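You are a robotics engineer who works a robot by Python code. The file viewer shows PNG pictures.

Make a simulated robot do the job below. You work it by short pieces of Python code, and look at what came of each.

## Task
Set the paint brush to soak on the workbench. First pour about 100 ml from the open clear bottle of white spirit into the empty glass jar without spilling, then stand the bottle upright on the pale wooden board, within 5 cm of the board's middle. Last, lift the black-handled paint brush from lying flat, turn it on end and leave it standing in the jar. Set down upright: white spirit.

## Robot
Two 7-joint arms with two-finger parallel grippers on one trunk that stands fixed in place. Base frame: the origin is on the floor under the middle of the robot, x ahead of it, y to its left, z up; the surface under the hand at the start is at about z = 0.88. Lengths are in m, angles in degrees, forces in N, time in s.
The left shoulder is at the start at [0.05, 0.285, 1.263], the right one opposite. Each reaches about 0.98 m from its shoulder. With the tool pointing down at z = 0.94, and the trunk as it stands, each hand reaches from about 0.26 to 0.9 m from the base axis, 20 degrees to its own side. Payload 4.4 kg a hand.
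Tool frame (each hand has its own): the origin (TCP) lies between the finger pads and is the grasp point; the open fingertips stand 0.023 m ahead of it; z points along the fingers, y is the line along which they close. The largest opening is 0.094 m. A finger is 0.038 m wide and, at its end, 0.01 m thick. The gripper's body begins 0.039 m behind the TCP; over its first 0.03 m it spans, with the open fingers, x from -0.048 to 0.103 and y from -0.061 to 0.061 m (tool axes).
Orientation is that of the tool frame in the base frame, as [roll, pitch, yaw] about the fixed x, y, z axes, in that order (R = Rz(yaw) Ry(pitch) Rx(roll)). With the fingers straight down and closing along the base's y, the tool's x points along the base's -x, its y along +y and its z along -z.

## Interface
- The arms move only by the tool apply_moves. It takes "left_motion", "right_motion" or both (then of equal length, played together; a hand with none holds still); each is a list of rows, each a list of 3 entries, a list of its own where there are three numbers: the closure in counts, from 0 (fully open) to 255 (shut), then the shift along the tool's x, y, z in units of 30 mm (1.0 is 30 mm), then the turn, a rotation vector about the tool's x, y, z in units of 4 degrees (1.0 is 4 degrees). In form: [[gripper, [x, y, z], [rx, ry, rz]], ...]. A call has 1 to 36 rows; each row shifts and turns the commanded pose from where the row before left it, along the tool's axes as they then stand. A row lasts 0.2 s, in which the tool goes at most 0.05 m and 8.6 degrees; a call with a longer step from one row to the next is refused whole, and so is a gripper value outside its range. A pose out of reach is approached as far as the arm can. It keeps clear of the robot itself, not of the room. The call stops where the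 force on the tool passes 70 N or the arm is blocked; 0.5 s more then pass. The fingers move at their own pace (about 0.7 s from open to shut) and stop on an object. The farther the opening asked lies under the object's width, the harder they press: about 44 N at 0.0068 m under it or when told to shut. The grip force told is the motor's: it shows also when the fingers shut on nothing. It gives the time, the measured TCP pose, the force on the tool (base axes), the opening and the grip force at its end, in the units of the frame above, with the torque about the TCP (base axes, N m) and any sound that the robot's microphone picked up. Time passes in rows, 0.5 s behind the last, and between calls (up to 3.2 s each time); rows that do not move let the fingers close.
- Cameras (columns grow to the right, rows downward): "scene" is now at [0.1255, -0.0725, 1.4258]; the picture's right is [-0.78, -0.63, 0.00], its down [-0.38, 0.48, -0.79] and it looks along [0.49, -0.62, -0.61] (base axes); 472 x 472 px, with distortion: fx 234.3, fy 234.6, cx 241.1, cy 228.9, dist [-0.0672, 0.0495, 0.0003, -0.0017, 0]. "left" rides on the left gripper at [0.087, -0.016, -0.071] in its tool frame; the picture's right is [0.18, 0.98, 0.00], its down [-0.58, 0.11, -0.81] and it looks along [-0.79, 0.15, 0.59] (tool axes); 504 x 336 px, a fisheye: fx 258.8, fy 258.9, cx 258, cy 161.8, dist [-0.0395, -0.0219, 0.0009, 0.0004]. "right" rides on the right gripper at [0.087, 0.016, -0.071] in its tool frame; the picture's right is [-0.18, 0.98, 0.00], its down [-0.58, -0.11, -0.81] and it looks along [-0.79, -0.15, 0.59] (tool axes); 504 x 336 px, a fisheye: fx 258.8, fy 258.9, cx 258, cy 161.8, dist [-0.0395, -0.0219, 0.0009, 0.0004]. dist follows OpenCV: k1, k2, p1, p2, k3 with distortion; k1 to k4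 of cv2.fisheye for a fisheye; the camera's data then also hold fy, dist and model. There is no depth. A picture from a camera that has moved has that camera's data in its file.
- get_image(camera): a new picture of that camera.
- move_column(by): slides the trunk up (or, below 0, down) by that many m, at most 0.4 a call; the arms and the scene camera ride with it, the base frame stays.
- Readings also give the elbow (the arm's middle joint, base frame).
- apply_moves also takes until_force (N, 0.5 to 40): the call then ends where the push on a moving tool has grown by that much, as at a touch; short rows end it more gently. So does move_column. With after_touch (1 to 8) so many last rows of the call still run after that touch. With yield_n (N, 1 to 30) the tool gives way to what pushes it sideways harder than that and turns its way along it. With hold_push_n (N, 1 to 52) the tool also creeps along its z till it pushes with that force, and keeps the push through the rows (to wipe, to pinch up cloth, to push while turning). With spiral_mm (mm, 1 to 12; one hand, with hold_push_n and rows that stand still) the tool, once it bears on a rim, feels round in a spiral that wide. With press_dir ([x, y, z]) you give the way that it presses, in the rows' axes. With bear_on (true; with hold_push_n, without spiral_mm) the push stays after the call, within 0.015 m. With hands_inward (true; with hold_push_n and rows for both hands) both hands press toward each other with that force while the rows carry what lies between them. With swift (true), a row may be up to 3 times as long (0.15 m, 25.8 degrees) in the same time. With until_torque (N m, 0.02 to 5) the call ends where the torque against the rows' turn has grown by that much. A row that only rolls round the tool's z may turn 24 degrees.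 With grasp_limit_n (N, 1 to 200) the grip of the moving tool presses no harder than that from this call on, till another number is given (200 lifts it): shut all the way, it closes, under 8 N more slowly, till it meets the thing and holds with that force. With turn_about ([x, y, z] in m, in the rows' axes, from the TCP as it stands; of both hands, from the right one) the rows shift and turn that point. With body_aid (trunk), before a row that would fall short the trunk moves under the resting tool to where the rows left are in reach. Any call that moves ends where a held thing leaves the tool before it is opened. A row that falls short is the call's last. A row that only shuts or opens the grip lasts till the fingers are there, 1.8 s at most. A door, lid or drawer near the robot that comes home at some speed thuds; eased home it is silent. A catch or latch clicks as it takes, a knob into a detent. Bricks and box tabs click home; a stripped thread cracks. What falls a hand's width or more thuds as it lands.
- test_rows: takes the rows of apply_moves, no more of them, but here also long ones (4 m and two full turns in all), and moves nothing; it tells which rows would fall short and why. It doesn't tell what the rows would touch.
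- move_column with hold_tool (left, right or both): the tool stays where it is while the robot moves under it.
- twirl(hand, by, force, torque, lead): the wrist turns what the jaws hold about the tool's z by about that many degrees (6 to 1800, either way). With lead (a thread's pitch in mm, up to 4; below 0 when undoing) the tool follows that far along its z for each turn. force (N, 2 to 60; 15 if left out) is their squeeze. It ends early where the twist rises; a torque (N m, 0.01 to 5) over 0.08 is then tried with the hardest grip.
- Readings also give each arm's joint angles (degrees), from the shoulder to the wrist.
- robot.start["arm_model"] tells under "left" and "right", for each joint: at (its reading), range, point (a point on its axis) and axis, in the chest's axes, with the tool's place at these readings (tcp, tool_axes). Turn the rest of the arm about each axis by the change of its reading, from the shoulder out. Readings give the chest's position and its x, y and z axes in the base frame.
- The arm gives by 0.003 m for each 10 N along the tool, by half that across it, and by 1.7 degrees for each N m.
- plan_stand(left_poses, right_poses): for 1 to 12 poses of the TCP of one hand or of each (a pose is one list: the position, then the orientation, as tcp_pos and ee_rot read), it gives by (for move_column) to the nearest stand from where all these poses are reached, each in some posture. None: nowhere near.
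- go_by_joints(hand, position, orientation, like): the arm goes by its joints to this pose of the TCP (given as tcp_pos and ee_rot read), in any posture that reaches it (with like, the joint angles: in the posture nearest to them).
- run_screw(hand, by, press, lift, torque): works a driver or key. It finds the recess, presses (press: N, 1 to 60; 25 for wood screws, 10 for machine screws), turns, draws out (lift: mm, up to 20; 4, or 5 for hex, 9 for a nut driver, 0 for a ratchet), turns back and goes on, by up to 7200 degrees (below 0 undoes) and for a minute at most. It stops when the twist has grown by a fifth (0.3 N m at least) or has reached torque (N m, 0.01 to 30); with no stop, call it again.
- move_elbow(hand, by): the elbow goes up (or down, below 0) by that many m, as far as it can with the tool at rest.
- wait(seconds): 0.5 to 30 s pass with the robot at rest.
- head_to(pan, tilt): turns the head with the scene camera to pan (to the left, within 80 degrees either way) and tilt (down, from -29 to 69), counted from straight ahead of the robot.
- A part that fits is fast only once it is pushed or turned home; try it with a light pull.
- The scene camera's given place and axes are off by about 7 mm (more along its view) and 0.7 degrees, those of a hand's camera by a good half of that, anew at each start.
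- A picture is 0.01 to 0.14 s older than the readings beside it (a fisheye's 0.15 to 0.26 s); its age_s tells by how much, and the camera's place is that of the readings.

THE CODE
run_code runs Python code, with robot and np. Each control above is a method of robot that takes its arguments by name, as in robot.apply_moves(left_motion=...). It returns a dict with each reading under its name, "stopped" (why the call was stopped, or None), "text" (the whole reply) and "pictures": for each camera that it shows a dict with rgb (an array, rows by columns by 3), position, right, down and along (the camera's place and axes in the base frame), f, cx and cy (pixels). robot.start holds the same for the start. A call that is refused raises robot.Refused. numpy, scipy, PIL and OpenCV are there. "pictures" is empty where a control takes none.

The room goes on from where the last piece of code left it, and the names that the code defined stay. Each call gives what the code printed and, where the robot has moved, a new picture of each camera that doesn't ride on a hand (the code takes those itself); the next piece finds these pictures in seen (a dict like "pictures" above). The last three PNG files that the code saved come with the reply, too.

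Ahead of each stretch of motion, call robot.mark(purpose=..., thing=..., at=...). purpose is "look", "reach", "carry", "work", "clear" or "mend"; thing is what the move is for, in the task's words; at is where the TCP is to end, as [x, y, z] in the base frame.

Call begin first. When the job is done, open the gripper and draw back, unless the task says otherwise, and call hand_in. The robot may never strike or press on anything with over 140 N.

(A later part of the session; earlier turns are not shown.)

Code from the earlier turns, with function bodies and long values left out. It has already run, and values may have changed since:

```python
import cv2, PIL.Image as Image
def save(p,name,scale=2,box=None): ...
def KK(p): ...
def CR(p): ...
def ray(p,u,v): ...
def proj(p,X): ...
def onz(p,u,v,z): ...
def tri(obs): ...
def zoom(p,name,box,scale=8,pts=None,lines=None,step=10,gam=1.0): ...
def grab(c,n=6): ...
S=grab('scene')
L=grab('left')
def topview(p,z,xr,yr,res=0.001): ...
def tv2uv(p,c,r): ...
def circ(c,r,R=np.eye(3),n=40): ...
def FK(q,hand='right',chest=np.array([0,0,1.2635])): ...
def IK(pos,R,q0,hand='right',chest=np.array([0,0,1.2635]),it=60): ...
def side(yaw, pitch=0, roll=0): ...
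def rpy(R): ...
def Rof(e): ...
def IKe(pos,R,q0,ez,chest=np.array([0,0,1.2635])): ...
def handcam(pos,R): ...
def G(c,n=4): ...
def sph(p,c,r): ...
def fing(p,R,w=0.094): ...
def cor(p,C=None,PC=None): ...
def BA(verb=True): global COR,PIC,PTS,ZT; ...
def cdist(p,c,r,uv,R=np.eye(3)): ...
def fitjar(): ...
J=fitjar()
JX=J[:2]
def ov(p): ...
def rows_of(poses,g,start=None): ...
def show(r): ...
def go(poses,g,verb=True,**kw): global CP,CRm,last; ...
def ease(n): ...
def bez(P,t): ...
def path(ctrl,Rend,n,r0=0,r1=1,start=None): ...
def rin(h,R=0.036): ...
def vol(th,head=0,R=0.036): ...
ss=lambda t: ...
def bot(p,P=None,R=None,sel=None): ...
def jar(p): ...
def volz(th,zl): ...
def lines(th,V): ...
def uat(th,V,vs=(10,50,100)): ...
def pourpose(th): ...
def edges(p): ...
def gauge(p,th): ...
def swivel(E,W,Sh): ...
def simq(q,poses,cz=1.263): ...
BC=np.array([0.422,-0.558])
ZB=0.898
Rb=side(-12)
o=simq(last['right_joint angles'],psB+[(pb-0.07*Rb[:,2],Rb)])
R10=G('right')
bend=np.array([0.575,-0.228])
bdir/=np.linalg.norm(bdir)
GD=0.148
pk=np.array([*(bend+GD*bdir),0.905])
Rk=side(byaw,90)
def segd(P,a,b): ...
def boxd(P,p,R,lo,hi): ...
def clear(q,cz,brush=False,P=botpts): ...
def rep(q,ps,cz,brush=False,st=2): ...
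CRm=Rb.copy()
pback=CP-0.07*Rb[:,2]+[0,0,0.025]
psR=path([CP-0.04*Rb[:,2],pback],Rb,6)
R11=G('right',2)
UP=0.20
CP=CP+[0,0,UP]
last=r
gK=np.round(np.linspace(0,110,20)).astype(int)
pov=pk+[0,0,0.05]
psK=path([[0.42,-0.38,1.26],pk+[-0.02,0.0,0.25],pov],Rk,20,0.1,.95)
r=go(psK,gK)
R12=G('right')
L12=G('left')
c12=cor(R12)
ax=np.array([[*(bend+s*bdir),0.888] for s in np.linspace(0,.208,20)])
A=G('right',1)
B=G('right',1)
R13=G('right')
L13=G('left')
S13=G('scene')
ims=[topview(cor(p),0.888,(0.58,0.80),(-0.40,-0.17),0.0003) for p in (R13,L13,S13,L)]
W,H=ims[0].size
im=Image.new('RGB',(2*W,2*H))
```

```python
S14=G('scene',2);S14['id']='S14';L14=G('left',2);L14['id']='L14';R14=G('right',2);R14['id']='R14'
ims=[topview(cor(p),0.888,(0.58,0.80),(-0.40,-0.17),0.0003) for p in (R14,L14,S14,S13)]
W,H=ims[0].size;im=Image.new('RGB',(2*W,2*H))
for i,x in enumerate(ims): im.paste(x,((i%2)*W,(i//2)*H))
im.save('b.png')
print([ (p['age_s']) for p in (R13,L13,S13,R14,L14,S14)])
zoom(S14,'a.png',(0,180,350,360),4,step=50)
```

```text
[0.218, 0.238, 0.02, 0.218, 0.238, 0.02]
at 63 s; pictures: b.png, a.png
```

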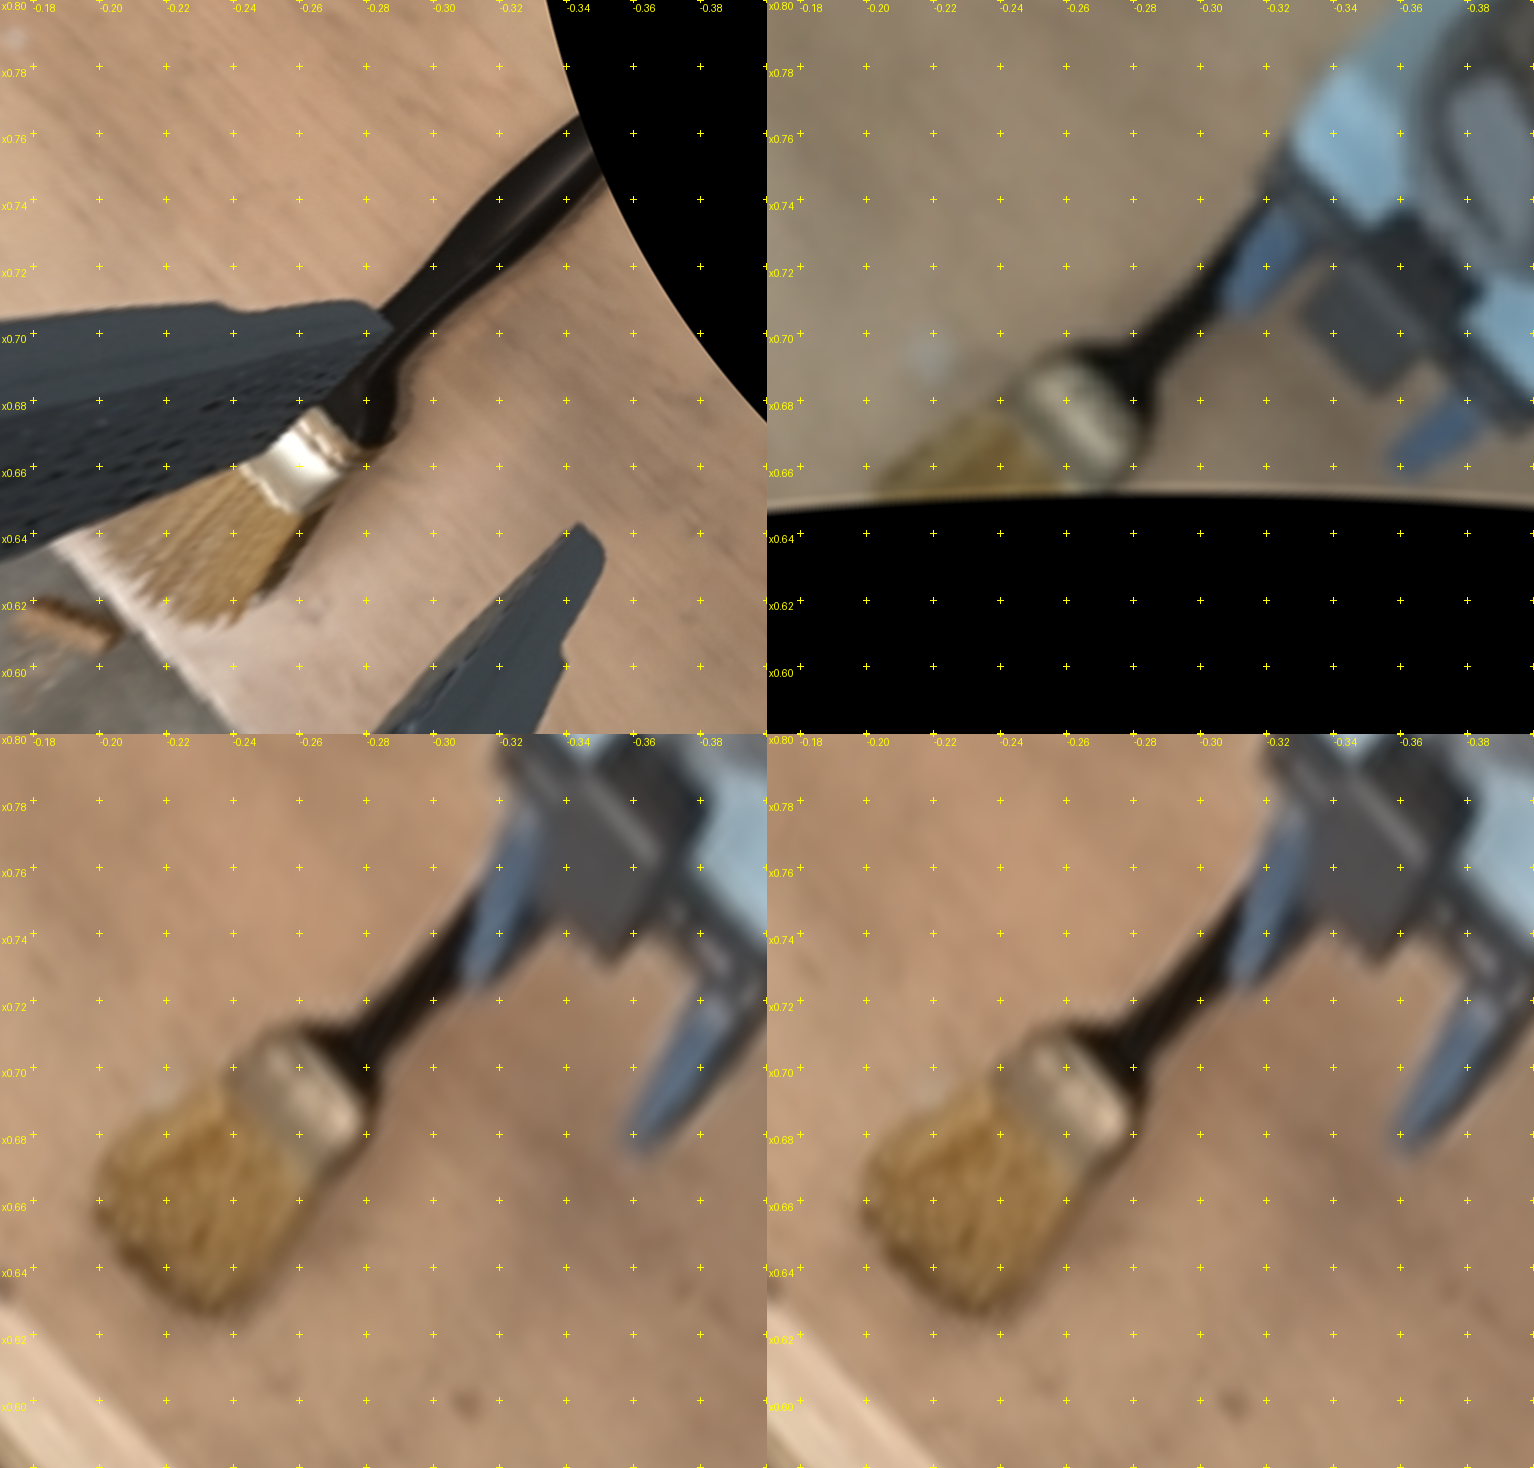

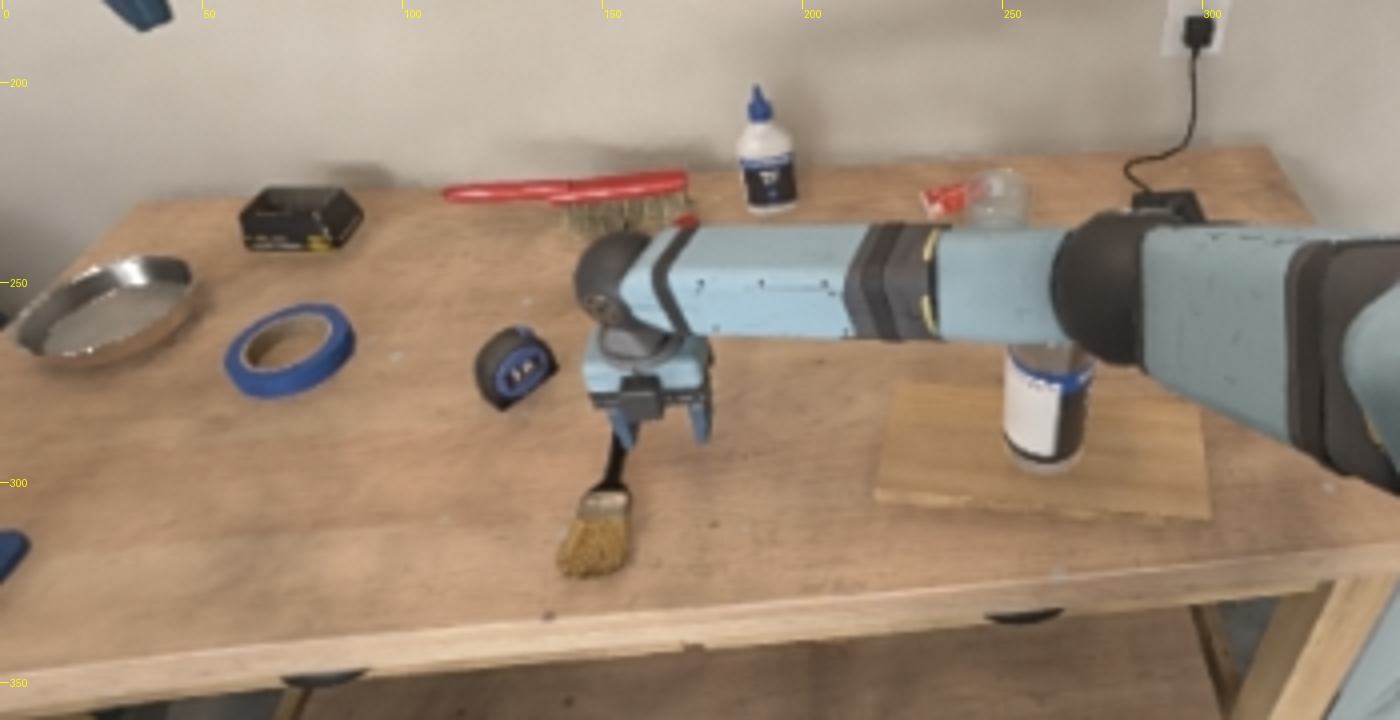

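```python
r=robot.wait(seconds=1.0);show(r)
S15=G('scene',3);S15['id']='S15';L15=G('left',3);L15['id']='L15';R15=G('right',3);R15['id']='R15'
ims=[topview(cor(p),0.888,(0.61,0.83),(-0.40,-0.17),0.0003) for p in (R15,L15,S15,S14)]
W,H=ims[0].size;im=Image.new('RGB',(2*W,2*H))
for i,x in enumerate(ims): im.paste(x,((i%2)*W,(i//2)*H))
im.save('b.png')
zoom(R15,'a.png',(0,0,504,336),2,step=50)
```

```text
t 63.5 stop None pos [ 0.6789 -0.3318  0.9558] err mm [-0.4  1.2  0.8] rot err [ 0.    0.14 -0.11] F [0.0, -0.4, 0.0] T [0.01, 0.01, 0.01] w 0.0534 0.0 q [45.9, 30.7, -58.9, 62.8, 54.9, -77.7, -109.1] elb [0.3191, -0.4835, 1.2164] chest 1.465
at 64 s; pictures: scene, b.png, a.png
```

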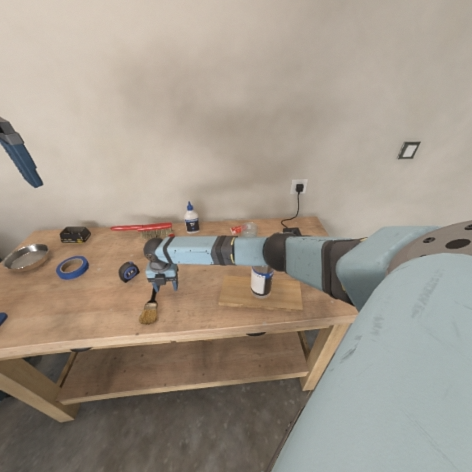

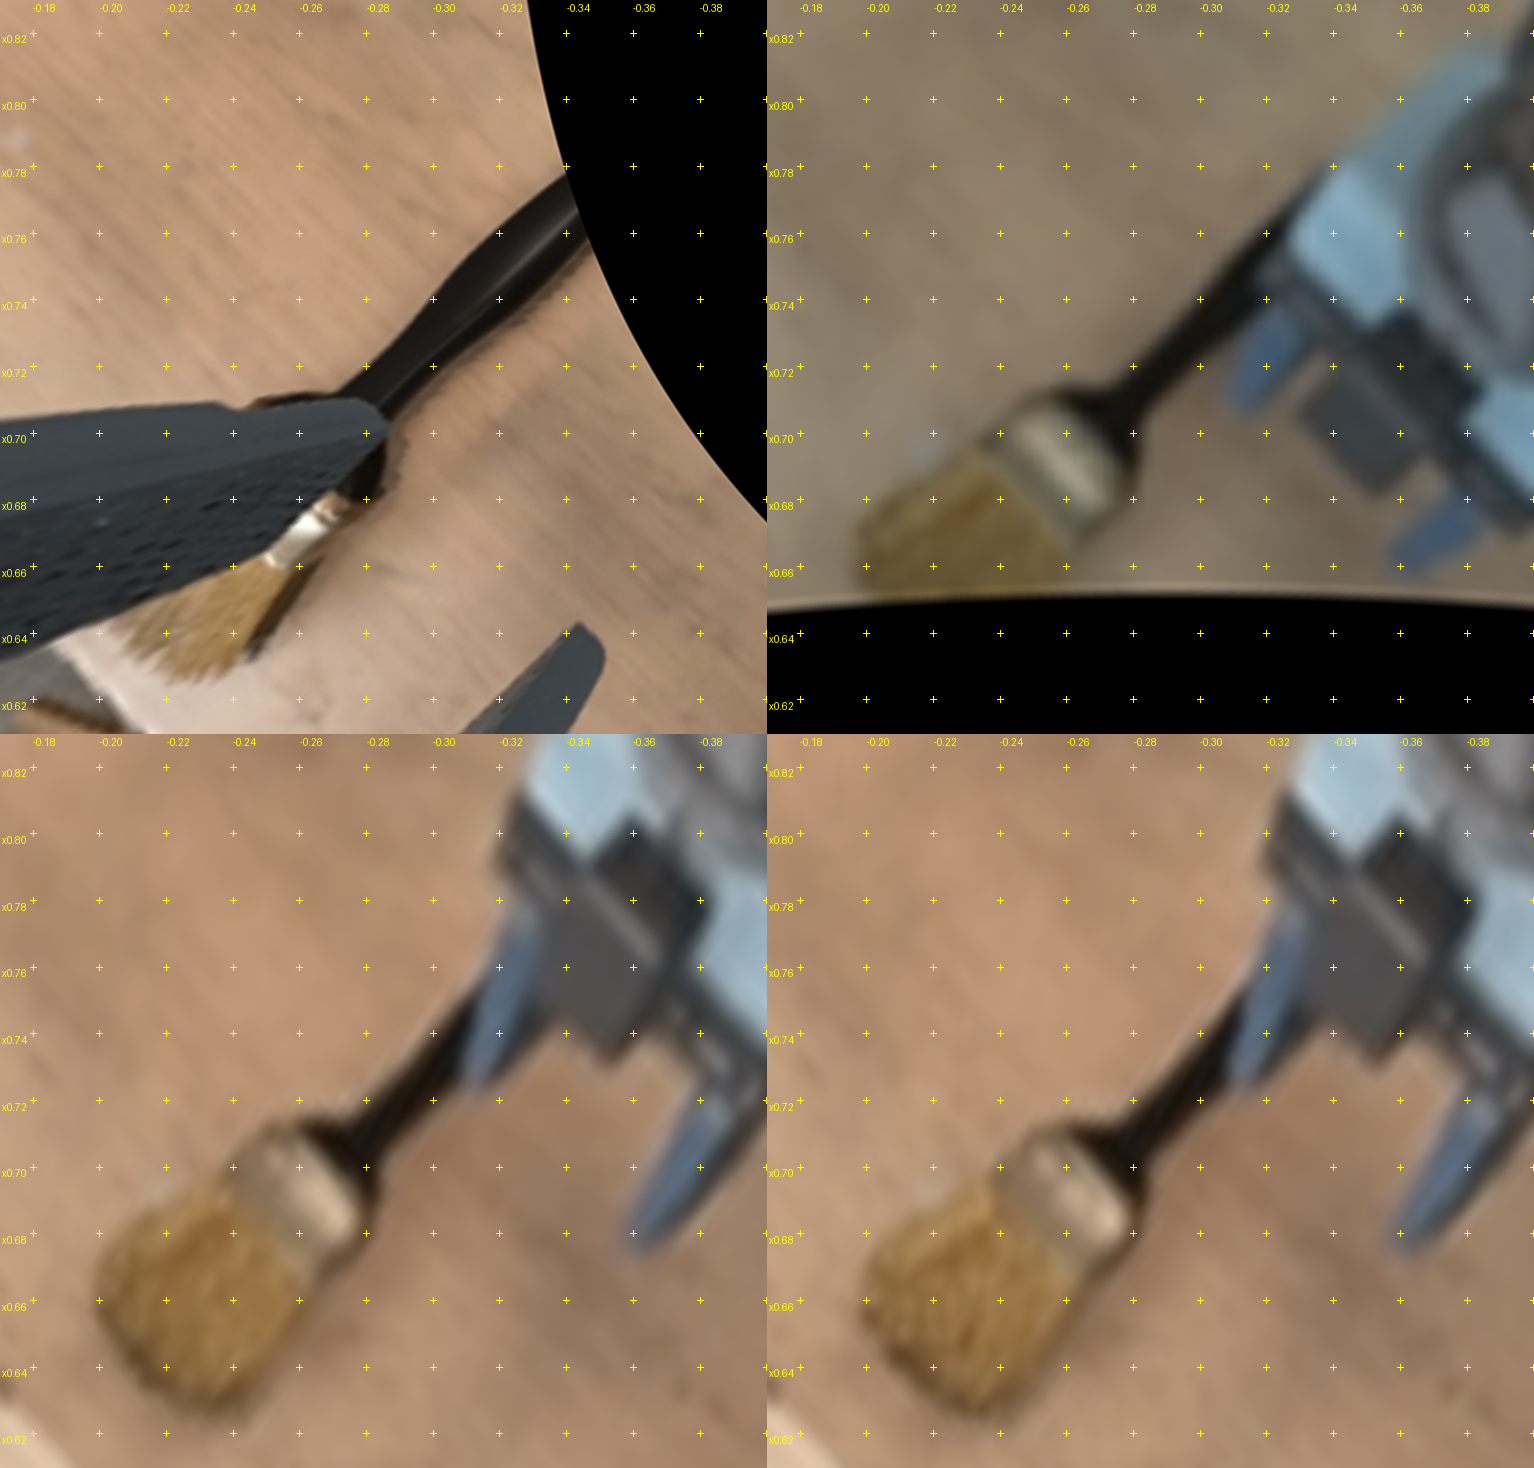

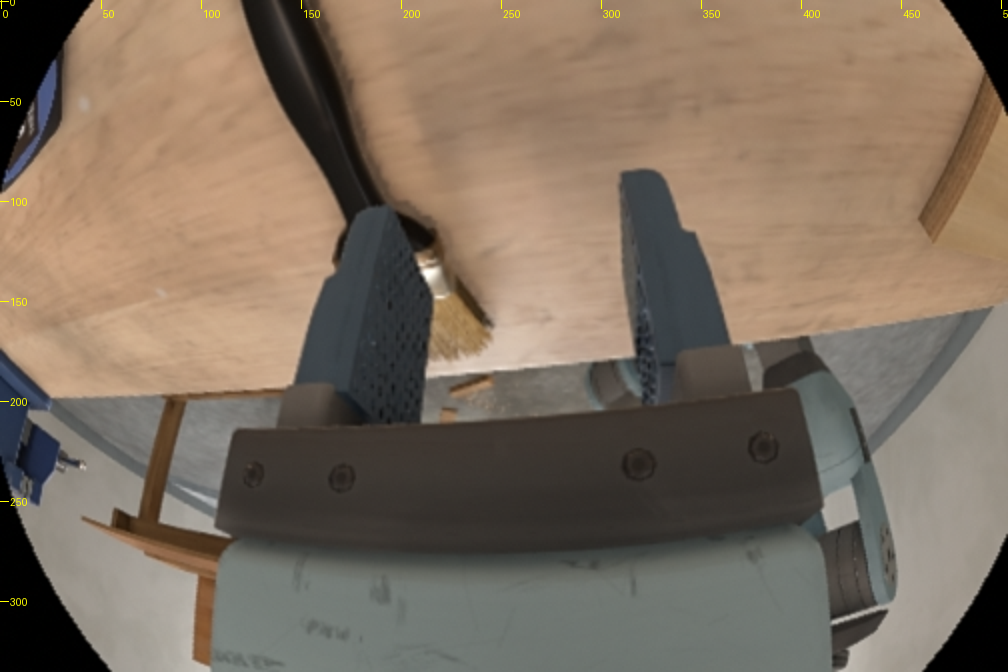

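```python
def axisfit(p,z,c0,yaw,s0,s1):
    d=np.array([np.cos(np.radians(yaw)),np.sin(np.radians(yaw))]);n=np.array([-d[1],d[0]]);out=[]
    for s_ in np.arange(s0,s1,0.005):
        ts=np.arange(-.02,.02,.0002);Pn=np.c_[c0+s_*d+ts[:,None]*n,np.full(len(ts),z)]
        uv=proj(cor(p),Pn).astype(np.float32);v=cv2.remap(p['rgbf'][:,:,0].astype(np.float32),uv[None,:,0],uv[None,:,1],cv2.INTER_LINEAR)[0]
        m=v<v.min()+0.3*(np.median(v[-30:])-v.min());out.append((s_,(ts[m].min()+ts[m].max())/2,ts[m].max()-ts[m].min()))
    out=np.array(out);a,b=np.polyfit(out[:,0],out[:,1],1);print(c0+b*n,yaw+np.degrees(a),(out[:,2]*1000).round(0))
c0=np.array([0.742,-0.314])
axisfit(R15,.888,c0,-47,-.035,.012);axisfit(R15,.891,c0,-47,-.035,.012)
axisfit(L,.888,pk[:2],-45,-.04,.05);axisfit(S,.888,pk[:2],-45,-.04,.05);axisfit(R11,.888,pk[:2],-45,-.04,.05);axisfit(R10,.888,pk[:2],-45,-.04,.03)
byaw=-47;pk=np.array([0.742,-0.314,0.905]);Rk=side(byaw,90)
psG=path([pk+[-0.02,-0.006,0.055],pk+[0,0,0.05],pk+[0,0,0.004]],Rk,9,0,.6)
print(robot.test_rows(right_motion=rows_of(psG+[(pk-[0,0,.006],Rk)],110))['text'])
rep(r['right_joint angles'],psG,1.465)
```

```text
[ 0.7417 -0.3143] -46.10410235670454 [16. 16. 16. 17. 17. 19. 20. 21. 22. 22.]
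[ 0.7405 -0.3154] -45.91658889647991 [16. 15. 15. 16. 17. 18. 19. 20. 21. 21.]
[ 0.6795 -0.3328] -45.749752821698536 [12. 11. 11. 11. 12. 13. 14. 15. 16. 16. 16. 16. 16. 15. 14. 14. 13. 12.]
[ 0.6791 -0.3332] -45.38433701427764 [13. 13. 13. 13. 14. 15. 15. 16. 17. 18. 18. 17. 17. 16. 16. 15. 14. 12.]
[ 0.6787 -0.3336] -46.142367863976 [19. 21. 21. 19. 21. 22. 21. 17. 18. 23. 19. 22. 23. 23. 22. 22. 21. 20.]
[ 0.6768 -0.3355] -47.07901828518898 [25. 25. 25. 25. 26. 27. 28. 28. 29. 29. 29. 29. 28. 28. 27.]
every row is in reach
[ 0.6869 -0.3307  0.9558] [  47.   30.  -59.   61.   55.  -77. -110.] 0.0 elb [ 0.33 -0.48  1.22] [0.063 0.057 0.246]
[ 0.7104 -0.3236  0.9561] [  49.   26.  -59.   55.   55.  -77. -112.] 0.0 elb [ 0.35 -0.46  1.22] [0.069 0.073 0.268]
[ 0.7309 -0.3174  0.9479] [  51.   22.  -59.   47.   55.  -75. -114.] 0.0 elb [ 0.36 -0.43  1.22] [0.084 0.093 0.288]
[ 0.7405 -0.3145  0.928 ] [  52.   19.  -59.   39.   55.  -72. -117.] 0.0 elb [ 0.37 -0.4   1.22] [0.101 0.111 0.297]
[ 0.742 -0.314  0.909] [  52.   16.  -59.   33.   55.  -69. -119.] 0.0 elb [ 0.38 -0.39  1.22] [0.113 0.124 0.299]
at 64 s; pictures: scene
```

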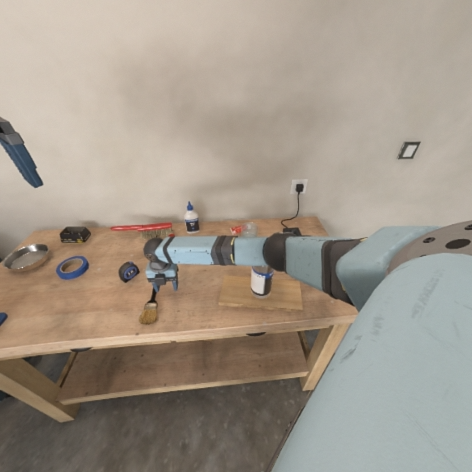

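```python
byaw=-46;pk=np.array([0.7417,-0.3143,0.9052]);Rk=side(byaw,90)
psG=path([pk+[-0.02,-0.006,0.055],pk+[0,0,0.05],pk],Rk,10,0,.6)
robot.mark(purpose='reach',thing='paint brush',at=pk.tolist())
r=go(psG,110)
R16=G('right',2);R16['id']='R16'
bdir=Rk[:2,0];bend=pk[:2]-GD*bdir
ax=np.array([[*(bend+s*bdir),0.888] for s in np.linspace(0,.208,20)])
zoom(R16,'a.png',(0,0,504,336),3,step=50,lines=[proj(cor(R16),ax)])
```

```text
t 66.0 stop None pos [ 0.7409 -0.3129  0.904 ] err mm [-0.8  1.4 -1.2] rot err [0.14 0.14 0.3 ] F [0.5, -0.1, -0.1] T [-0.01, 0.01, -0.02] w 0.0534 0.0 q [51.9, 15.7, -58.8, 32.6, 54.6, -69.2, -121.1] elb [0.3753, -0.3838, 1.22] chest 1.465
at 66 s; pictures: scene, a.png
```

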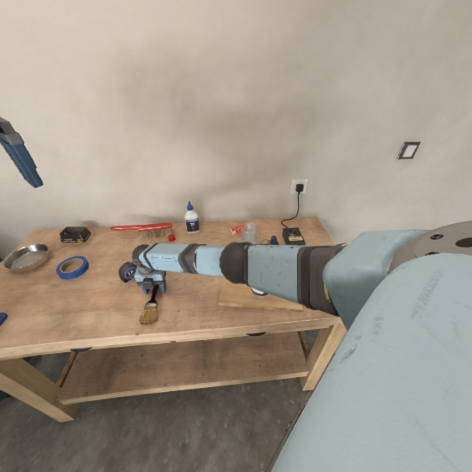

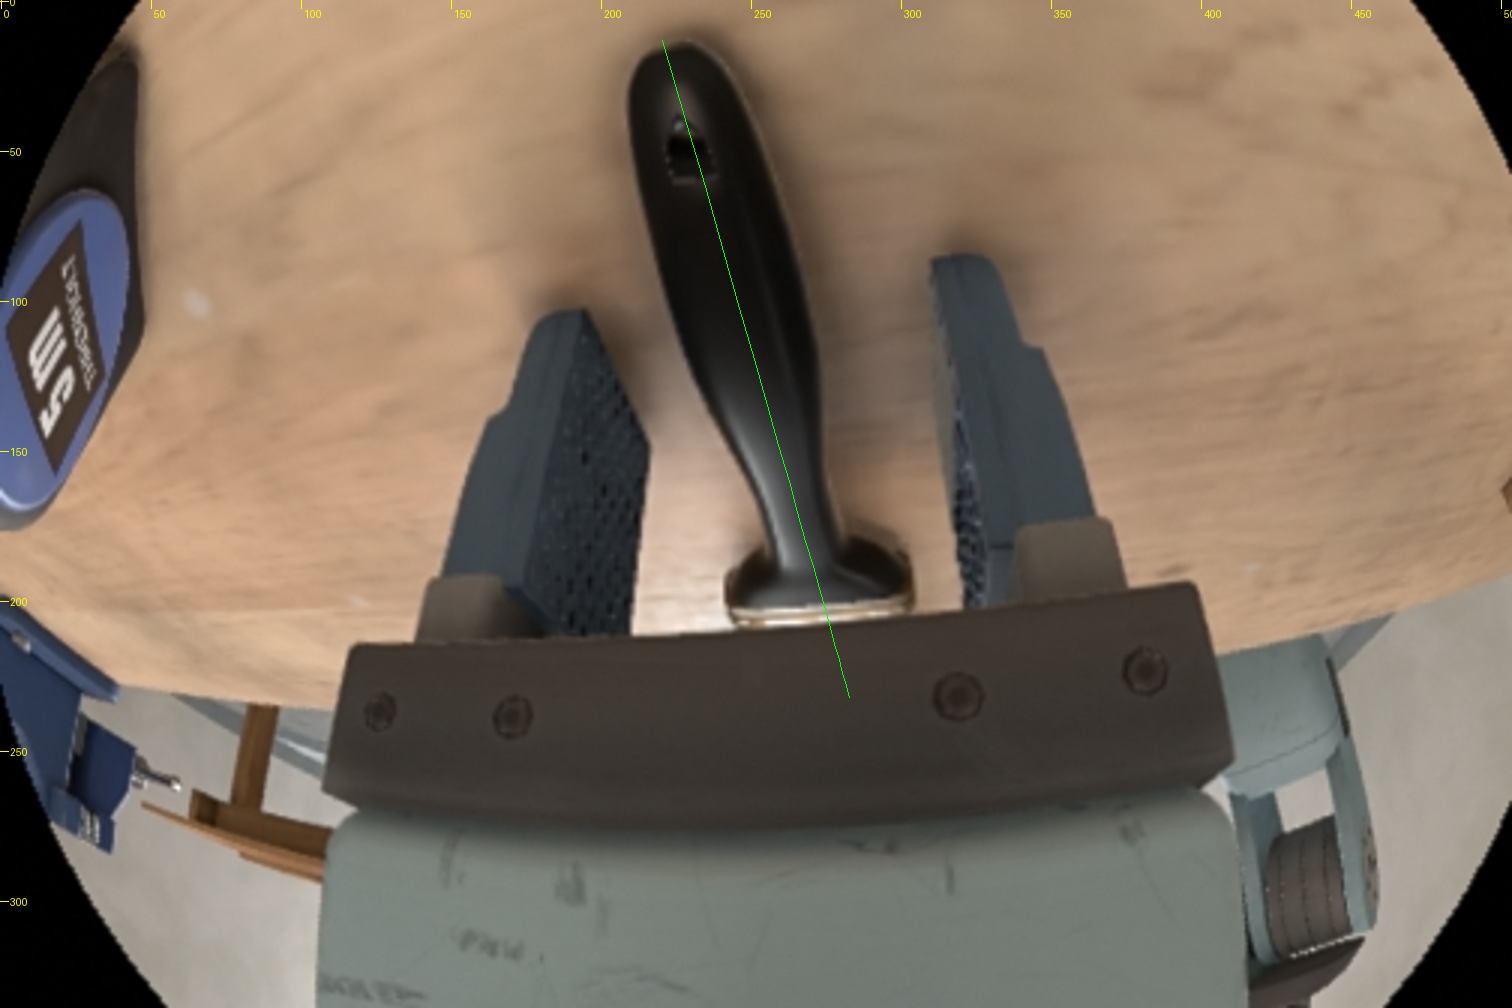

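```python
Rj=side(-15);pj=np.array([*JX,J[2]+0.025+GD])-0.016*Rj[:,2]
psJ=path([pk+[-0.005,0,0.30],[0.71,-0.48,1.30],pj+[0,0,0.16],pj],Rj,28,0.06,.55,start=(pk,Rk))
print(robot.test_rows(right_motion=rows_of(psJ,255))['text'])
o=simq(last['right_joint angles'],psJ,1.465);cl_=np.array([clear(q,1.465,True) for q,e in o]);print(cl_.min(0));assert cl_.min()>0.04
r=go([(pk,Rk)],255)
R17=G('right',1)
assert 0.01<r['right_grip_width']<0.025
robot.mark(purpose='carry',thing='paint brush',at=[0.65,-0.765,1.03])
r=go(psJ,255)
R18=G('right');R18['id']='R18';S18=G('scene');S18['id']='S18';L18=G('left');L18['id']='L18'
def brushl(p):
    pts=np.array([[.06,0,.016],[-.055,0,.016],[-.065,.02,.016],[-GD,.026,.016],[-GD,-.026,.016],[-.065,-.02,.016],[-.055,0,.016]]);return [proj(p,CP+pts@CRm.T)]
im=Image.new('RGB',(1008,1344));
zoom(R17,'a.png',(0,0,504,336),2,step=50);im.paste(Image.open('a.png'),(0,0))
zoom(R18,'a.png',(0,0,504,336),2,step=50,lines=jar(cor(R18))+brushl(cor(R18)));im.paste(Image.open('a.png'),(0,672));im.save('a.png')
zoom(S18,'b.png',(210,160,310,260),10,step=10,lines=jar(cor(S18))+brushl(cor(S18)))
zoom(L18,'c.png',(0,0,110,110),8,step=10,lines=jar(cor(L18))+brushl(cor(L18)))
```

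```text
Traceback (most recent call last):
  File "code34", line 4, in <module>
    print(robot.test_rows(right_motion=rows_of(psJ,255))['text'])
                                       ~~~~~~~^^^^^^^^^
  File "code13", line 9, in rows_of
    assert np.linalg.norm(sh)<0.05 and np.linalg.norm(rv)<8.6,(i,sh,rv)
           ^^^^^^^^^^^^^^^^^^^^^^^^^^^^^^^^^^^^^^^^^^^^^^^^^^
AssertionError: (10, array([ 0.0231,  0.0216, -0.0122]), array([ 2.2375,  8.0681, -2.2375]))
at 66 s; pictures: none, as the robot has not moved
```

```python
psJ=path([pk+[-0.005,0,0.30],[0.71,-0.48,1.30],pj+[0,0,0.16],pj],Rj,30,0.06,.62,start=(pk,Rk))
print(robot.test_rows(right_motion=rows_of(psJ,255))['text'])
o=simq(last['right_joint angles'],psJ,1.465);cl_=np.array([clear(q,1.465,True) for q,e in o]);print(cl_.min(0));assert cl_.min()>0.04
r=go([(pk,Rk)],255)
R17=G('right',1)
assert 0.01<r['right_grip_width']<0.025
robot.mark(purpose='carry',thing='paint brush',at=[0.65,-0.765,1.03])
r=go(psJ,255)
R18=G('right');R18['id']='R18';S18=G('scene');S18['id']='S18';L18=G('left');L18['id']='L18'
def brushl(p):
    pts=np.array([[.06,0,.016],[-.055,0,.016],[-.065,.02,.016],[-GD,.026,.016],[-GD,-.026,.016],[-.065,-.02,.016],[-.055,0,.016]]);return [proj(p,CP+pts@CRm.T)]
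im=Image.new('RGB',(1008,1344));
zoom(R17,'a.png',(0,0,504,336),2,step=50);im.paste(Image.open('a.png'),(0,0))
zoom(R18,'a.png',(0,0,504,336),2,step=50,lines=jar(cor(R18))+brushl(cor(R18)));im.paste(Image.open('a.png'),(0,672));im.save('a.png')
zoom(S18,'b.png',(210,160,310,260),10,step=10,lines=jar(cor(S18))+brushl(cor(S18)))
zoom(L18,'c.png',(0,0,110,110),8,step=10,lines=jar(cor(L18))+brushl(cor(L18)))
```

```text
every row is in reach
[0.071 0.078 0.108 0.195]
t 66.7 stop None pos [ 0.7407 -0.3132  0.904 ] err mm [-1.   1.1 -1.2] rot err [0.14 0.14 0.3 ] F [-1.2, 0.5, -0.1] T [0.0, 0.0, 0.0] w 0.0196 44.1 q [51.9, 15.7, -58.8, 32.6, 54.6, -69.2, -121.0] elb [0.3763, -0.3821, 1.2191] chest 1.465
t 73.1 stop None pos [ 0.6214 -0.7554  1.1466] err mm [ 1.1  0.9 -2.4] rot err [ 0.15 -0.13  0.2 ] F [0.6, 1.0, -0.2] T [0.02, -0.05, 0.02] w 0.0196 44.0 q [24.8, 73.2, -52.8, 74.8, -74.2, -32.0, -21.3] elb [0.1165, -0.6829, 1.3472] chest 1.4656
at 73 s; pictures: scene, a.png, b.png, c.png
```

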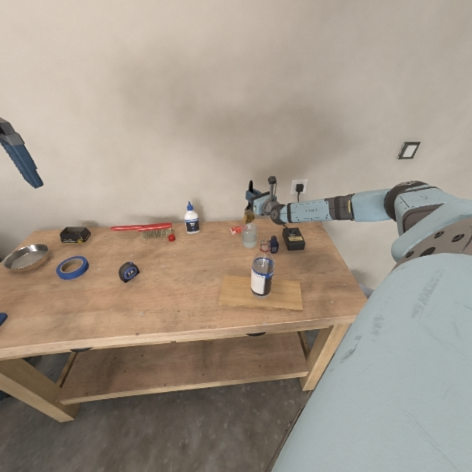

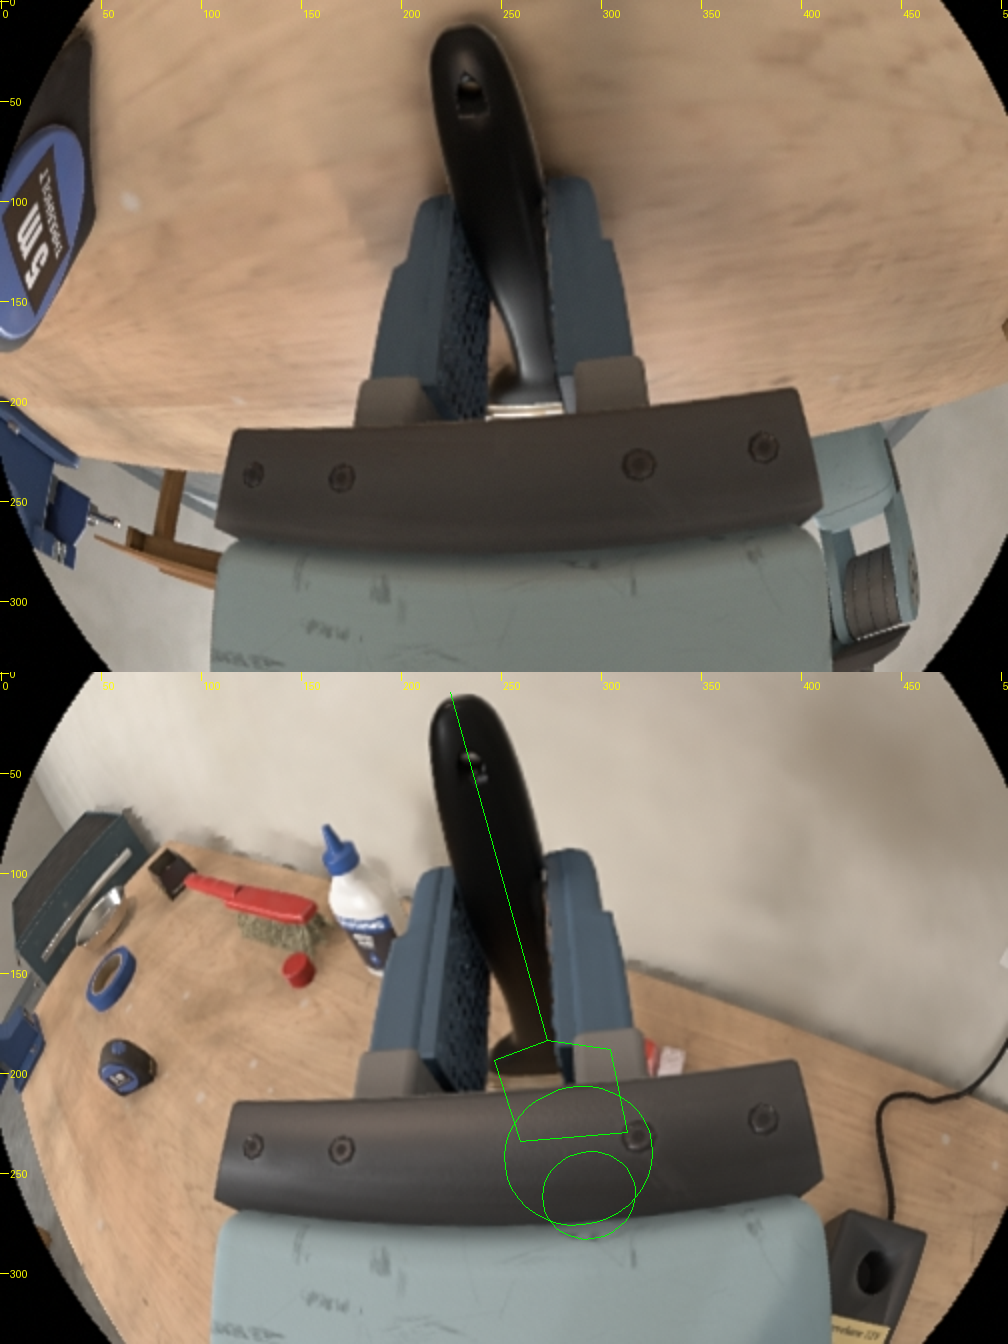

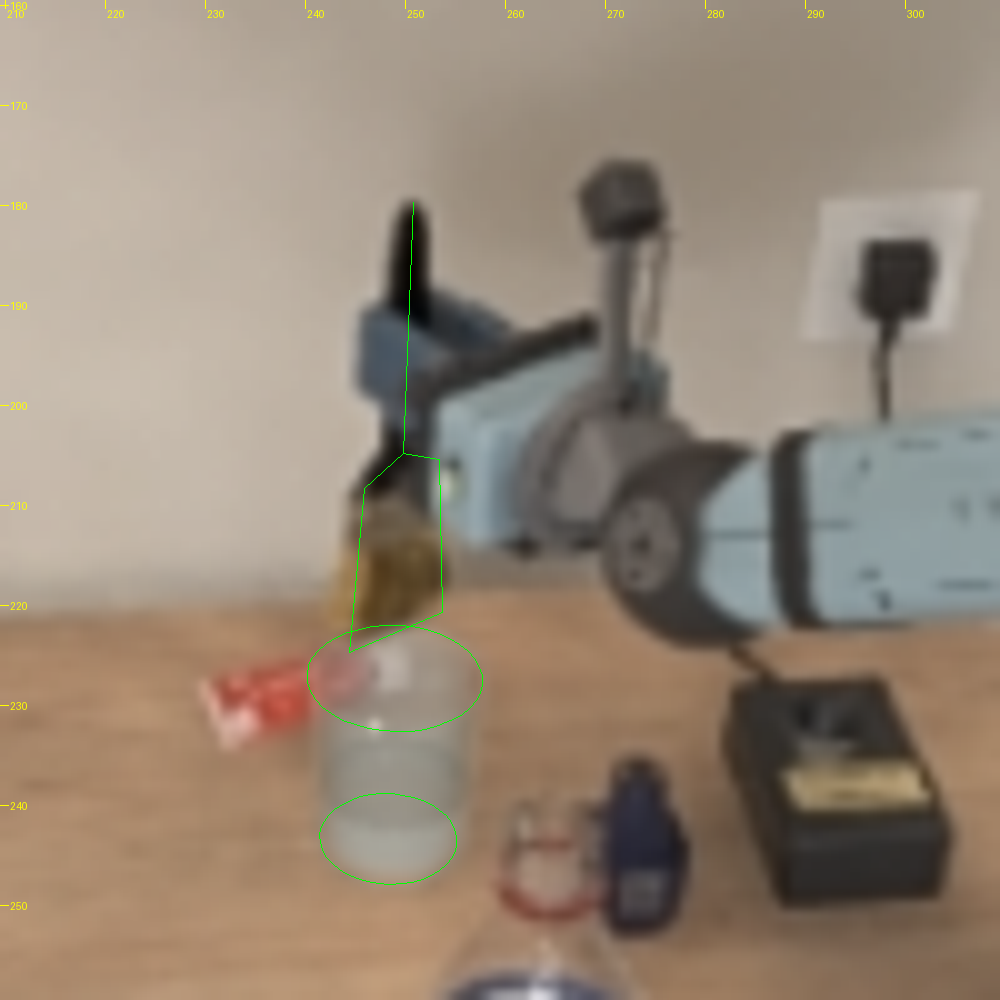

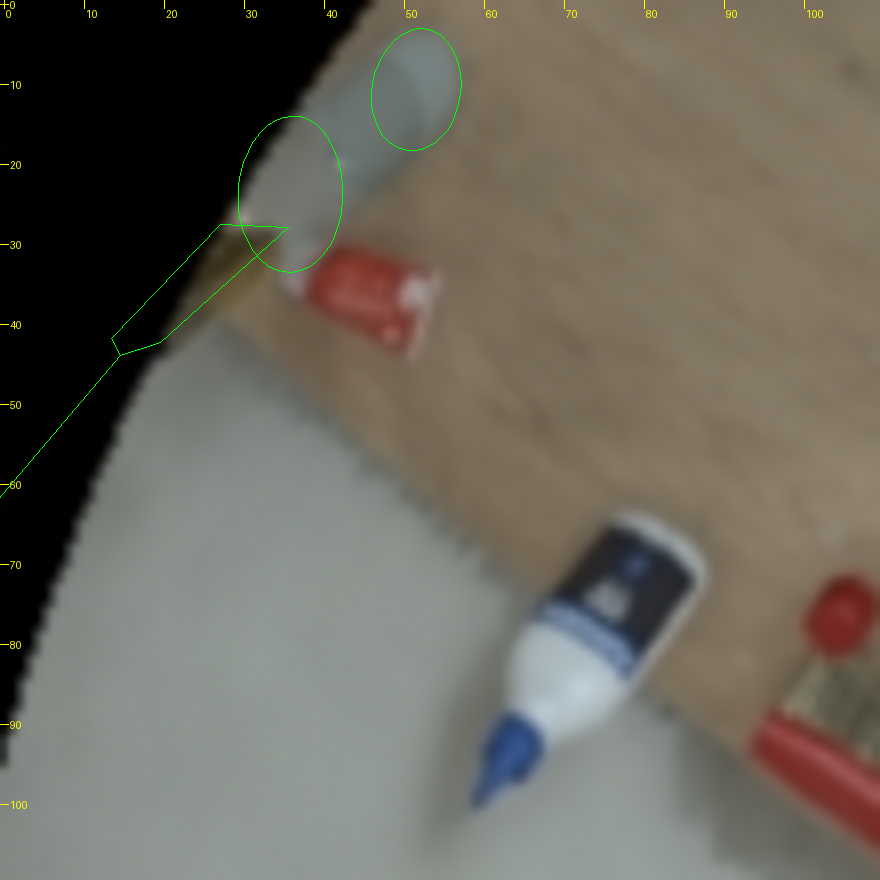

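```python
tipT=np.array([-GD,0,0.019]);t0=CP+CRm@tipT
t1=np.array([*JX,0.894])-0.003*Rj[:,2]
psD=[]
for t in ease(12):
    R_=side(-15,11*ss((t-0.25)/0.75));tp=t0+(t1-t0)*np.array([ss(t*3),ss(t*3),t]);psD.append((tp-R_@tipT,R_))
print(robot.test_rows(right_motion=rows_of(psD+[(psD[-1][0]-[0,0,.016],psD[-1][1])],255))['text'])
o=simq(last['right_joint angles'],psD,1.465);cl_=np.array([clear(q,1.465,True) for q,e in o]);print(cl_.min(0));assert cl_.min()>0.04
robot.mark(purpose='carry',thing='paint brush',at=(psD[-1][0]-[0,0,.01]).tolist())
r=go(psD,255)
Rl_=CRm.copy()
if abs(r['right_contact_force'][2])<2.5:
    r=go([(CP-np.array([0,0,0.002*i]),Rl_) for i in range(1,9)],255,until_force=2)
print('tip',CP+CRm@tipT)
R19=G('right');R19['id']='R19';S19=G('scene');S19['id']='S19';L19=G('left');L19['id']='L19'
zoom(R19,'a.png',(0,0,504,336),2,step=50,lines=jar(cor(R19)))
zoom(S19,'b.png',(210,180,290,260),12,step=10)
zoom(L19,'c.png',(0,0,110,110),8,step=10,lines=jar(cor(L19)))
```

```text
every row is in reach
[0.235 0.071 0.095 0.23 ]
t 75.8 stop None pos [ 0.6425 -0.7613  1.0409] err mm [ 0.4  0.8 -2. ] rot err [-0.2  -0.16  0.31] F [-0.8, -1.7, -0.2] T [-0.13, 0.05, 0.01] w 0.0193 43.7 q [28.6, 62.8, -56.1, 59.4, -84.0, -22.1, -14.1] elb [0.1606, -0.6505, 1.2884] chest 1.4656
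t 77.9 stop stopped in row 8 (right hand): the force on the tool changed by as much as was asked; the commanded pose now lies on the row's line, as far along as the tool got pos [ 0.6427 -0.7609  1.0294] err mm [0. 0. 0.] rot err [0. 0. 0.] F [-0.2, -1.6, -0.8] T [-0.08, 0.03, 0.0] w 0.0193 43.8 q [28.7, 61.6, -56.8, 57.5, -86.5, -22.9, -11.6] elb [0.1639, -0.6475, 1.2812] chest 1.4655
tip [ 0.6344 -0.7588  0.8804]
at 78 s; pictures: scene, a.png, b.png, c.png
```

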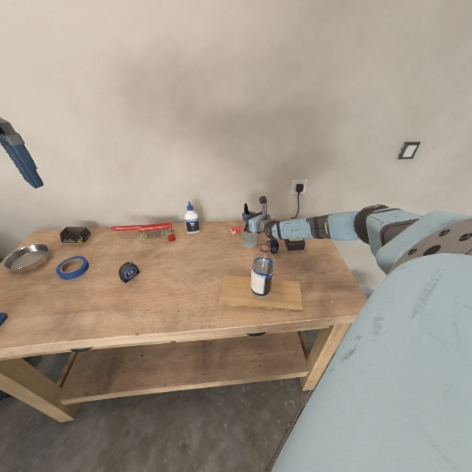

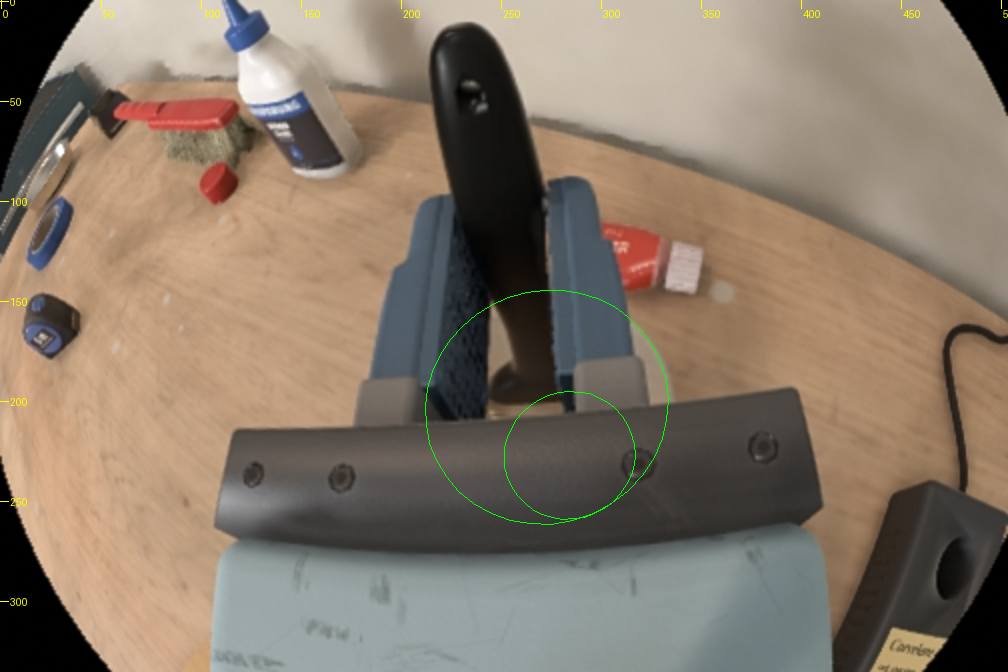

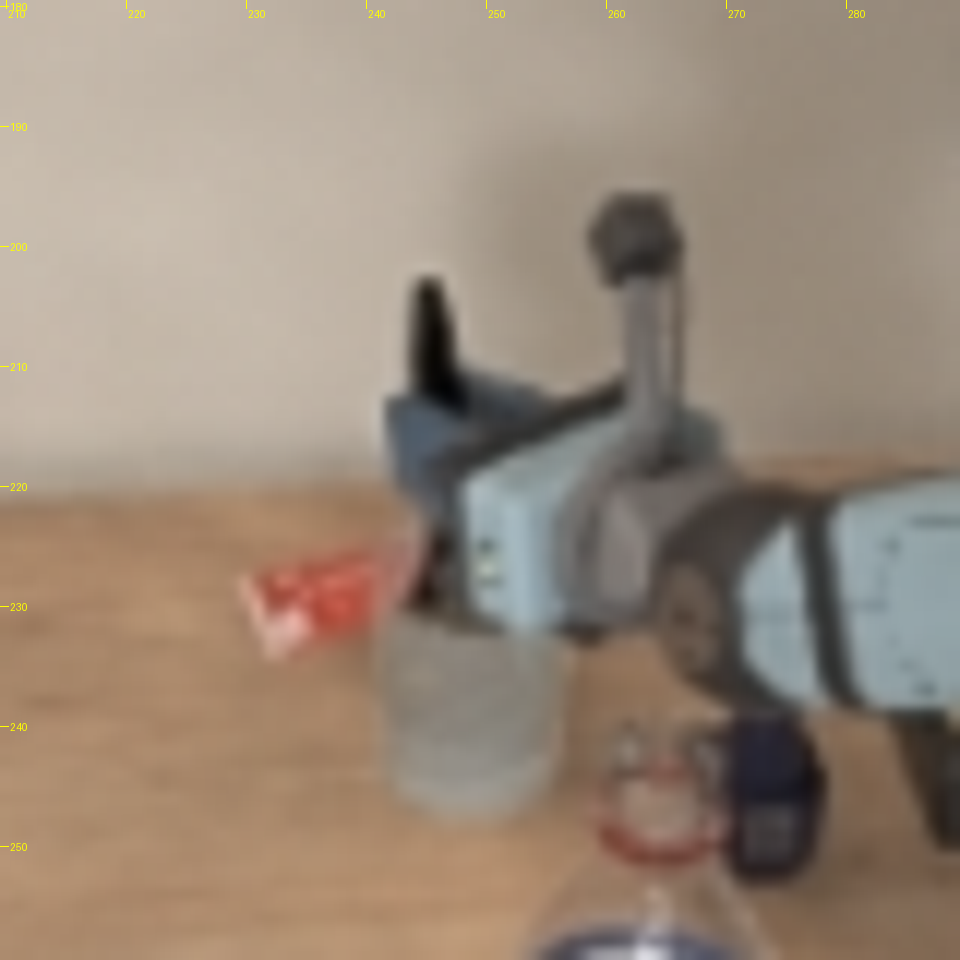

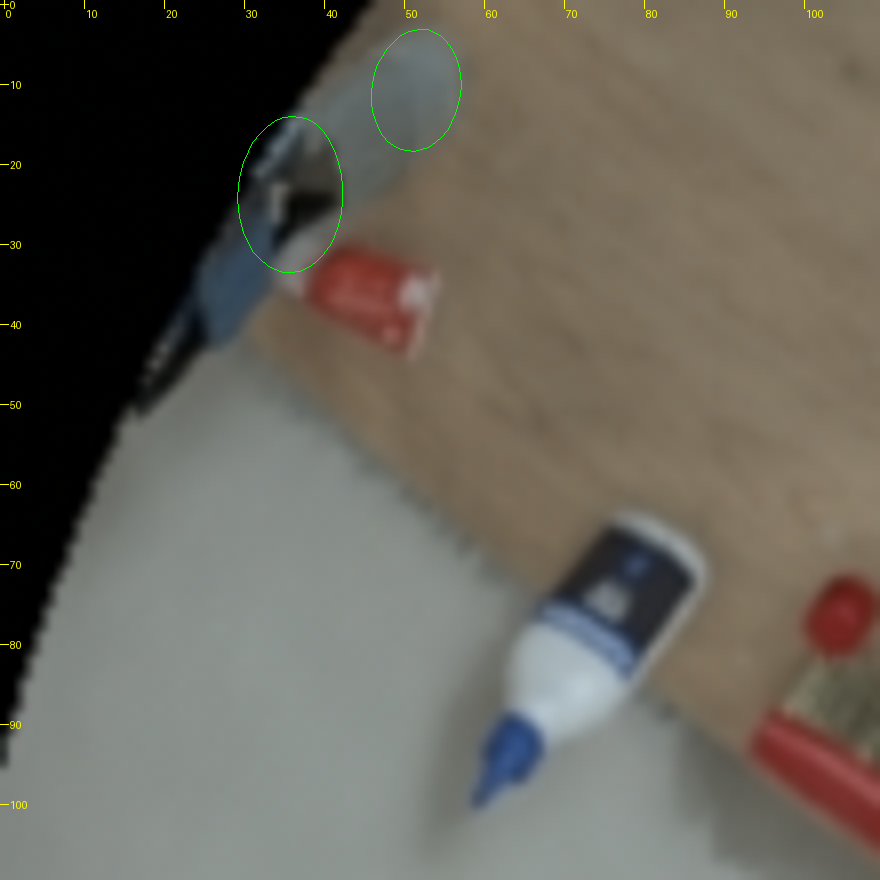

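```python
CRm=Rl_.copy();pe=CP-0.085*Rj[:,2]+[0,0,0.14]
psE=path([CP-0.06*Rl_[:,2],pe+[0,0,-0.08],pe],Rl_,10)
o=simq(last['right_joint angles'],psE,1.465);cl_=np.array([clear(q,1.465) for q,e in o]);print(cl_.min(0));assert cl_.min()>0.035
robot.mark(purpose='clear',thing='paint brush',at=pe.tolist())
r=go([(CP.copy(),Rl_)]*2+psE,[170,110]+[110,90,60,30]+[0]*6);print(r['text'])
```

```text
[0.236 0.062 0.057]
t 81.3 stop None pos [ 0.5614 -0.7384  1.1703] err mm [0.8 0.5 0.9] rot err [-0.14 -0.17 -0.19] F [0.9, 0.2, -0.2] T [-0.01, -0.01, 0.0] w 0.0934 0.0 q [18.2, 85.9, -52.2, 90.4, -52.9, -29.1, -34.6] elb [0.0754, -0.7024, 1.4243] chest 1.4655
time_s: 81.3
left_tcp_pos: [0.5072, -0.0689, 1.5064]
left_ee_rot: [180.0, 0.1, 180.0]
left_contact_force: [-0.1, 0.5, 0.0]
left_torque: [0.0, 0.0, -0.01]
left_grip_width: 0.0937
left_grasp_force: 0.0
left_joint angles: [100.3, 5.9, -73.6, 89.1, -79.5, 107.4, -93.8]
left_elbow: [0.4621, 0.3109, 1.5447]
right_tcp_pos: [0.5614, -0.7384, 1.1703]
right_ee_rot: [179.5, -79.2, -14.7]
right_contact_force: [0.9, 0.2, -0.2]
right_torque: [-0.01, -0.01, 0.0]
right_grip_width: 0.0934
right_grasp_force: 0.0
right_joint angles: [18.2, 85.9, -52.2, 90.4, -52.9, -29.1, -34.6]
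right_elbow: [0.0754, -0.7024, 1.4243]
right joints allow a turn about the tool's z of: [210.0, -140.0]
trunk travel left (down, up): [-0.544, 0.019]
chest position: [-0.0003, -0.0009, 1.4655]
chest axes: [[1.0, 0.0, 0.0001], [0.0, 1.0, -0.0002], [-0.0001, 0.0002, 1.0]]
head pan, tilt: [-51.3, 37.9]
at 81 s; pictures: scene
```

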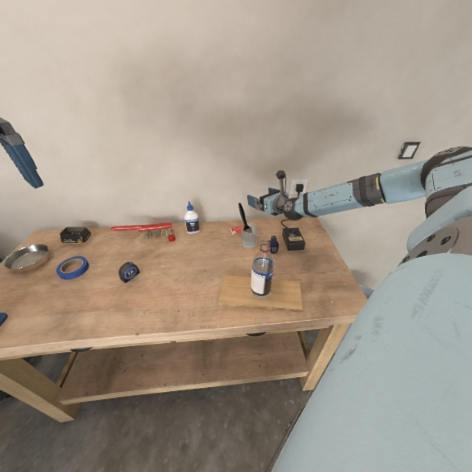

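```python
R20=G('right');R20['id']='R20';S20=G('scene');S20['id']='S20';L20=G('left');L20['id']='L20'
zoom(R20,'a.png',(0,0,504,336),3,step=50)
zoom(S20,'b.png',(170,170,330,320),8,step=10,lines=[proj(cor(S20),circ([*BC,ZB],.05))])
zoom(L20,'c.png',(0,0,250,180),4,step=50)
```

```text
at 81 s; pictures: a.png, b.png, c.png
```

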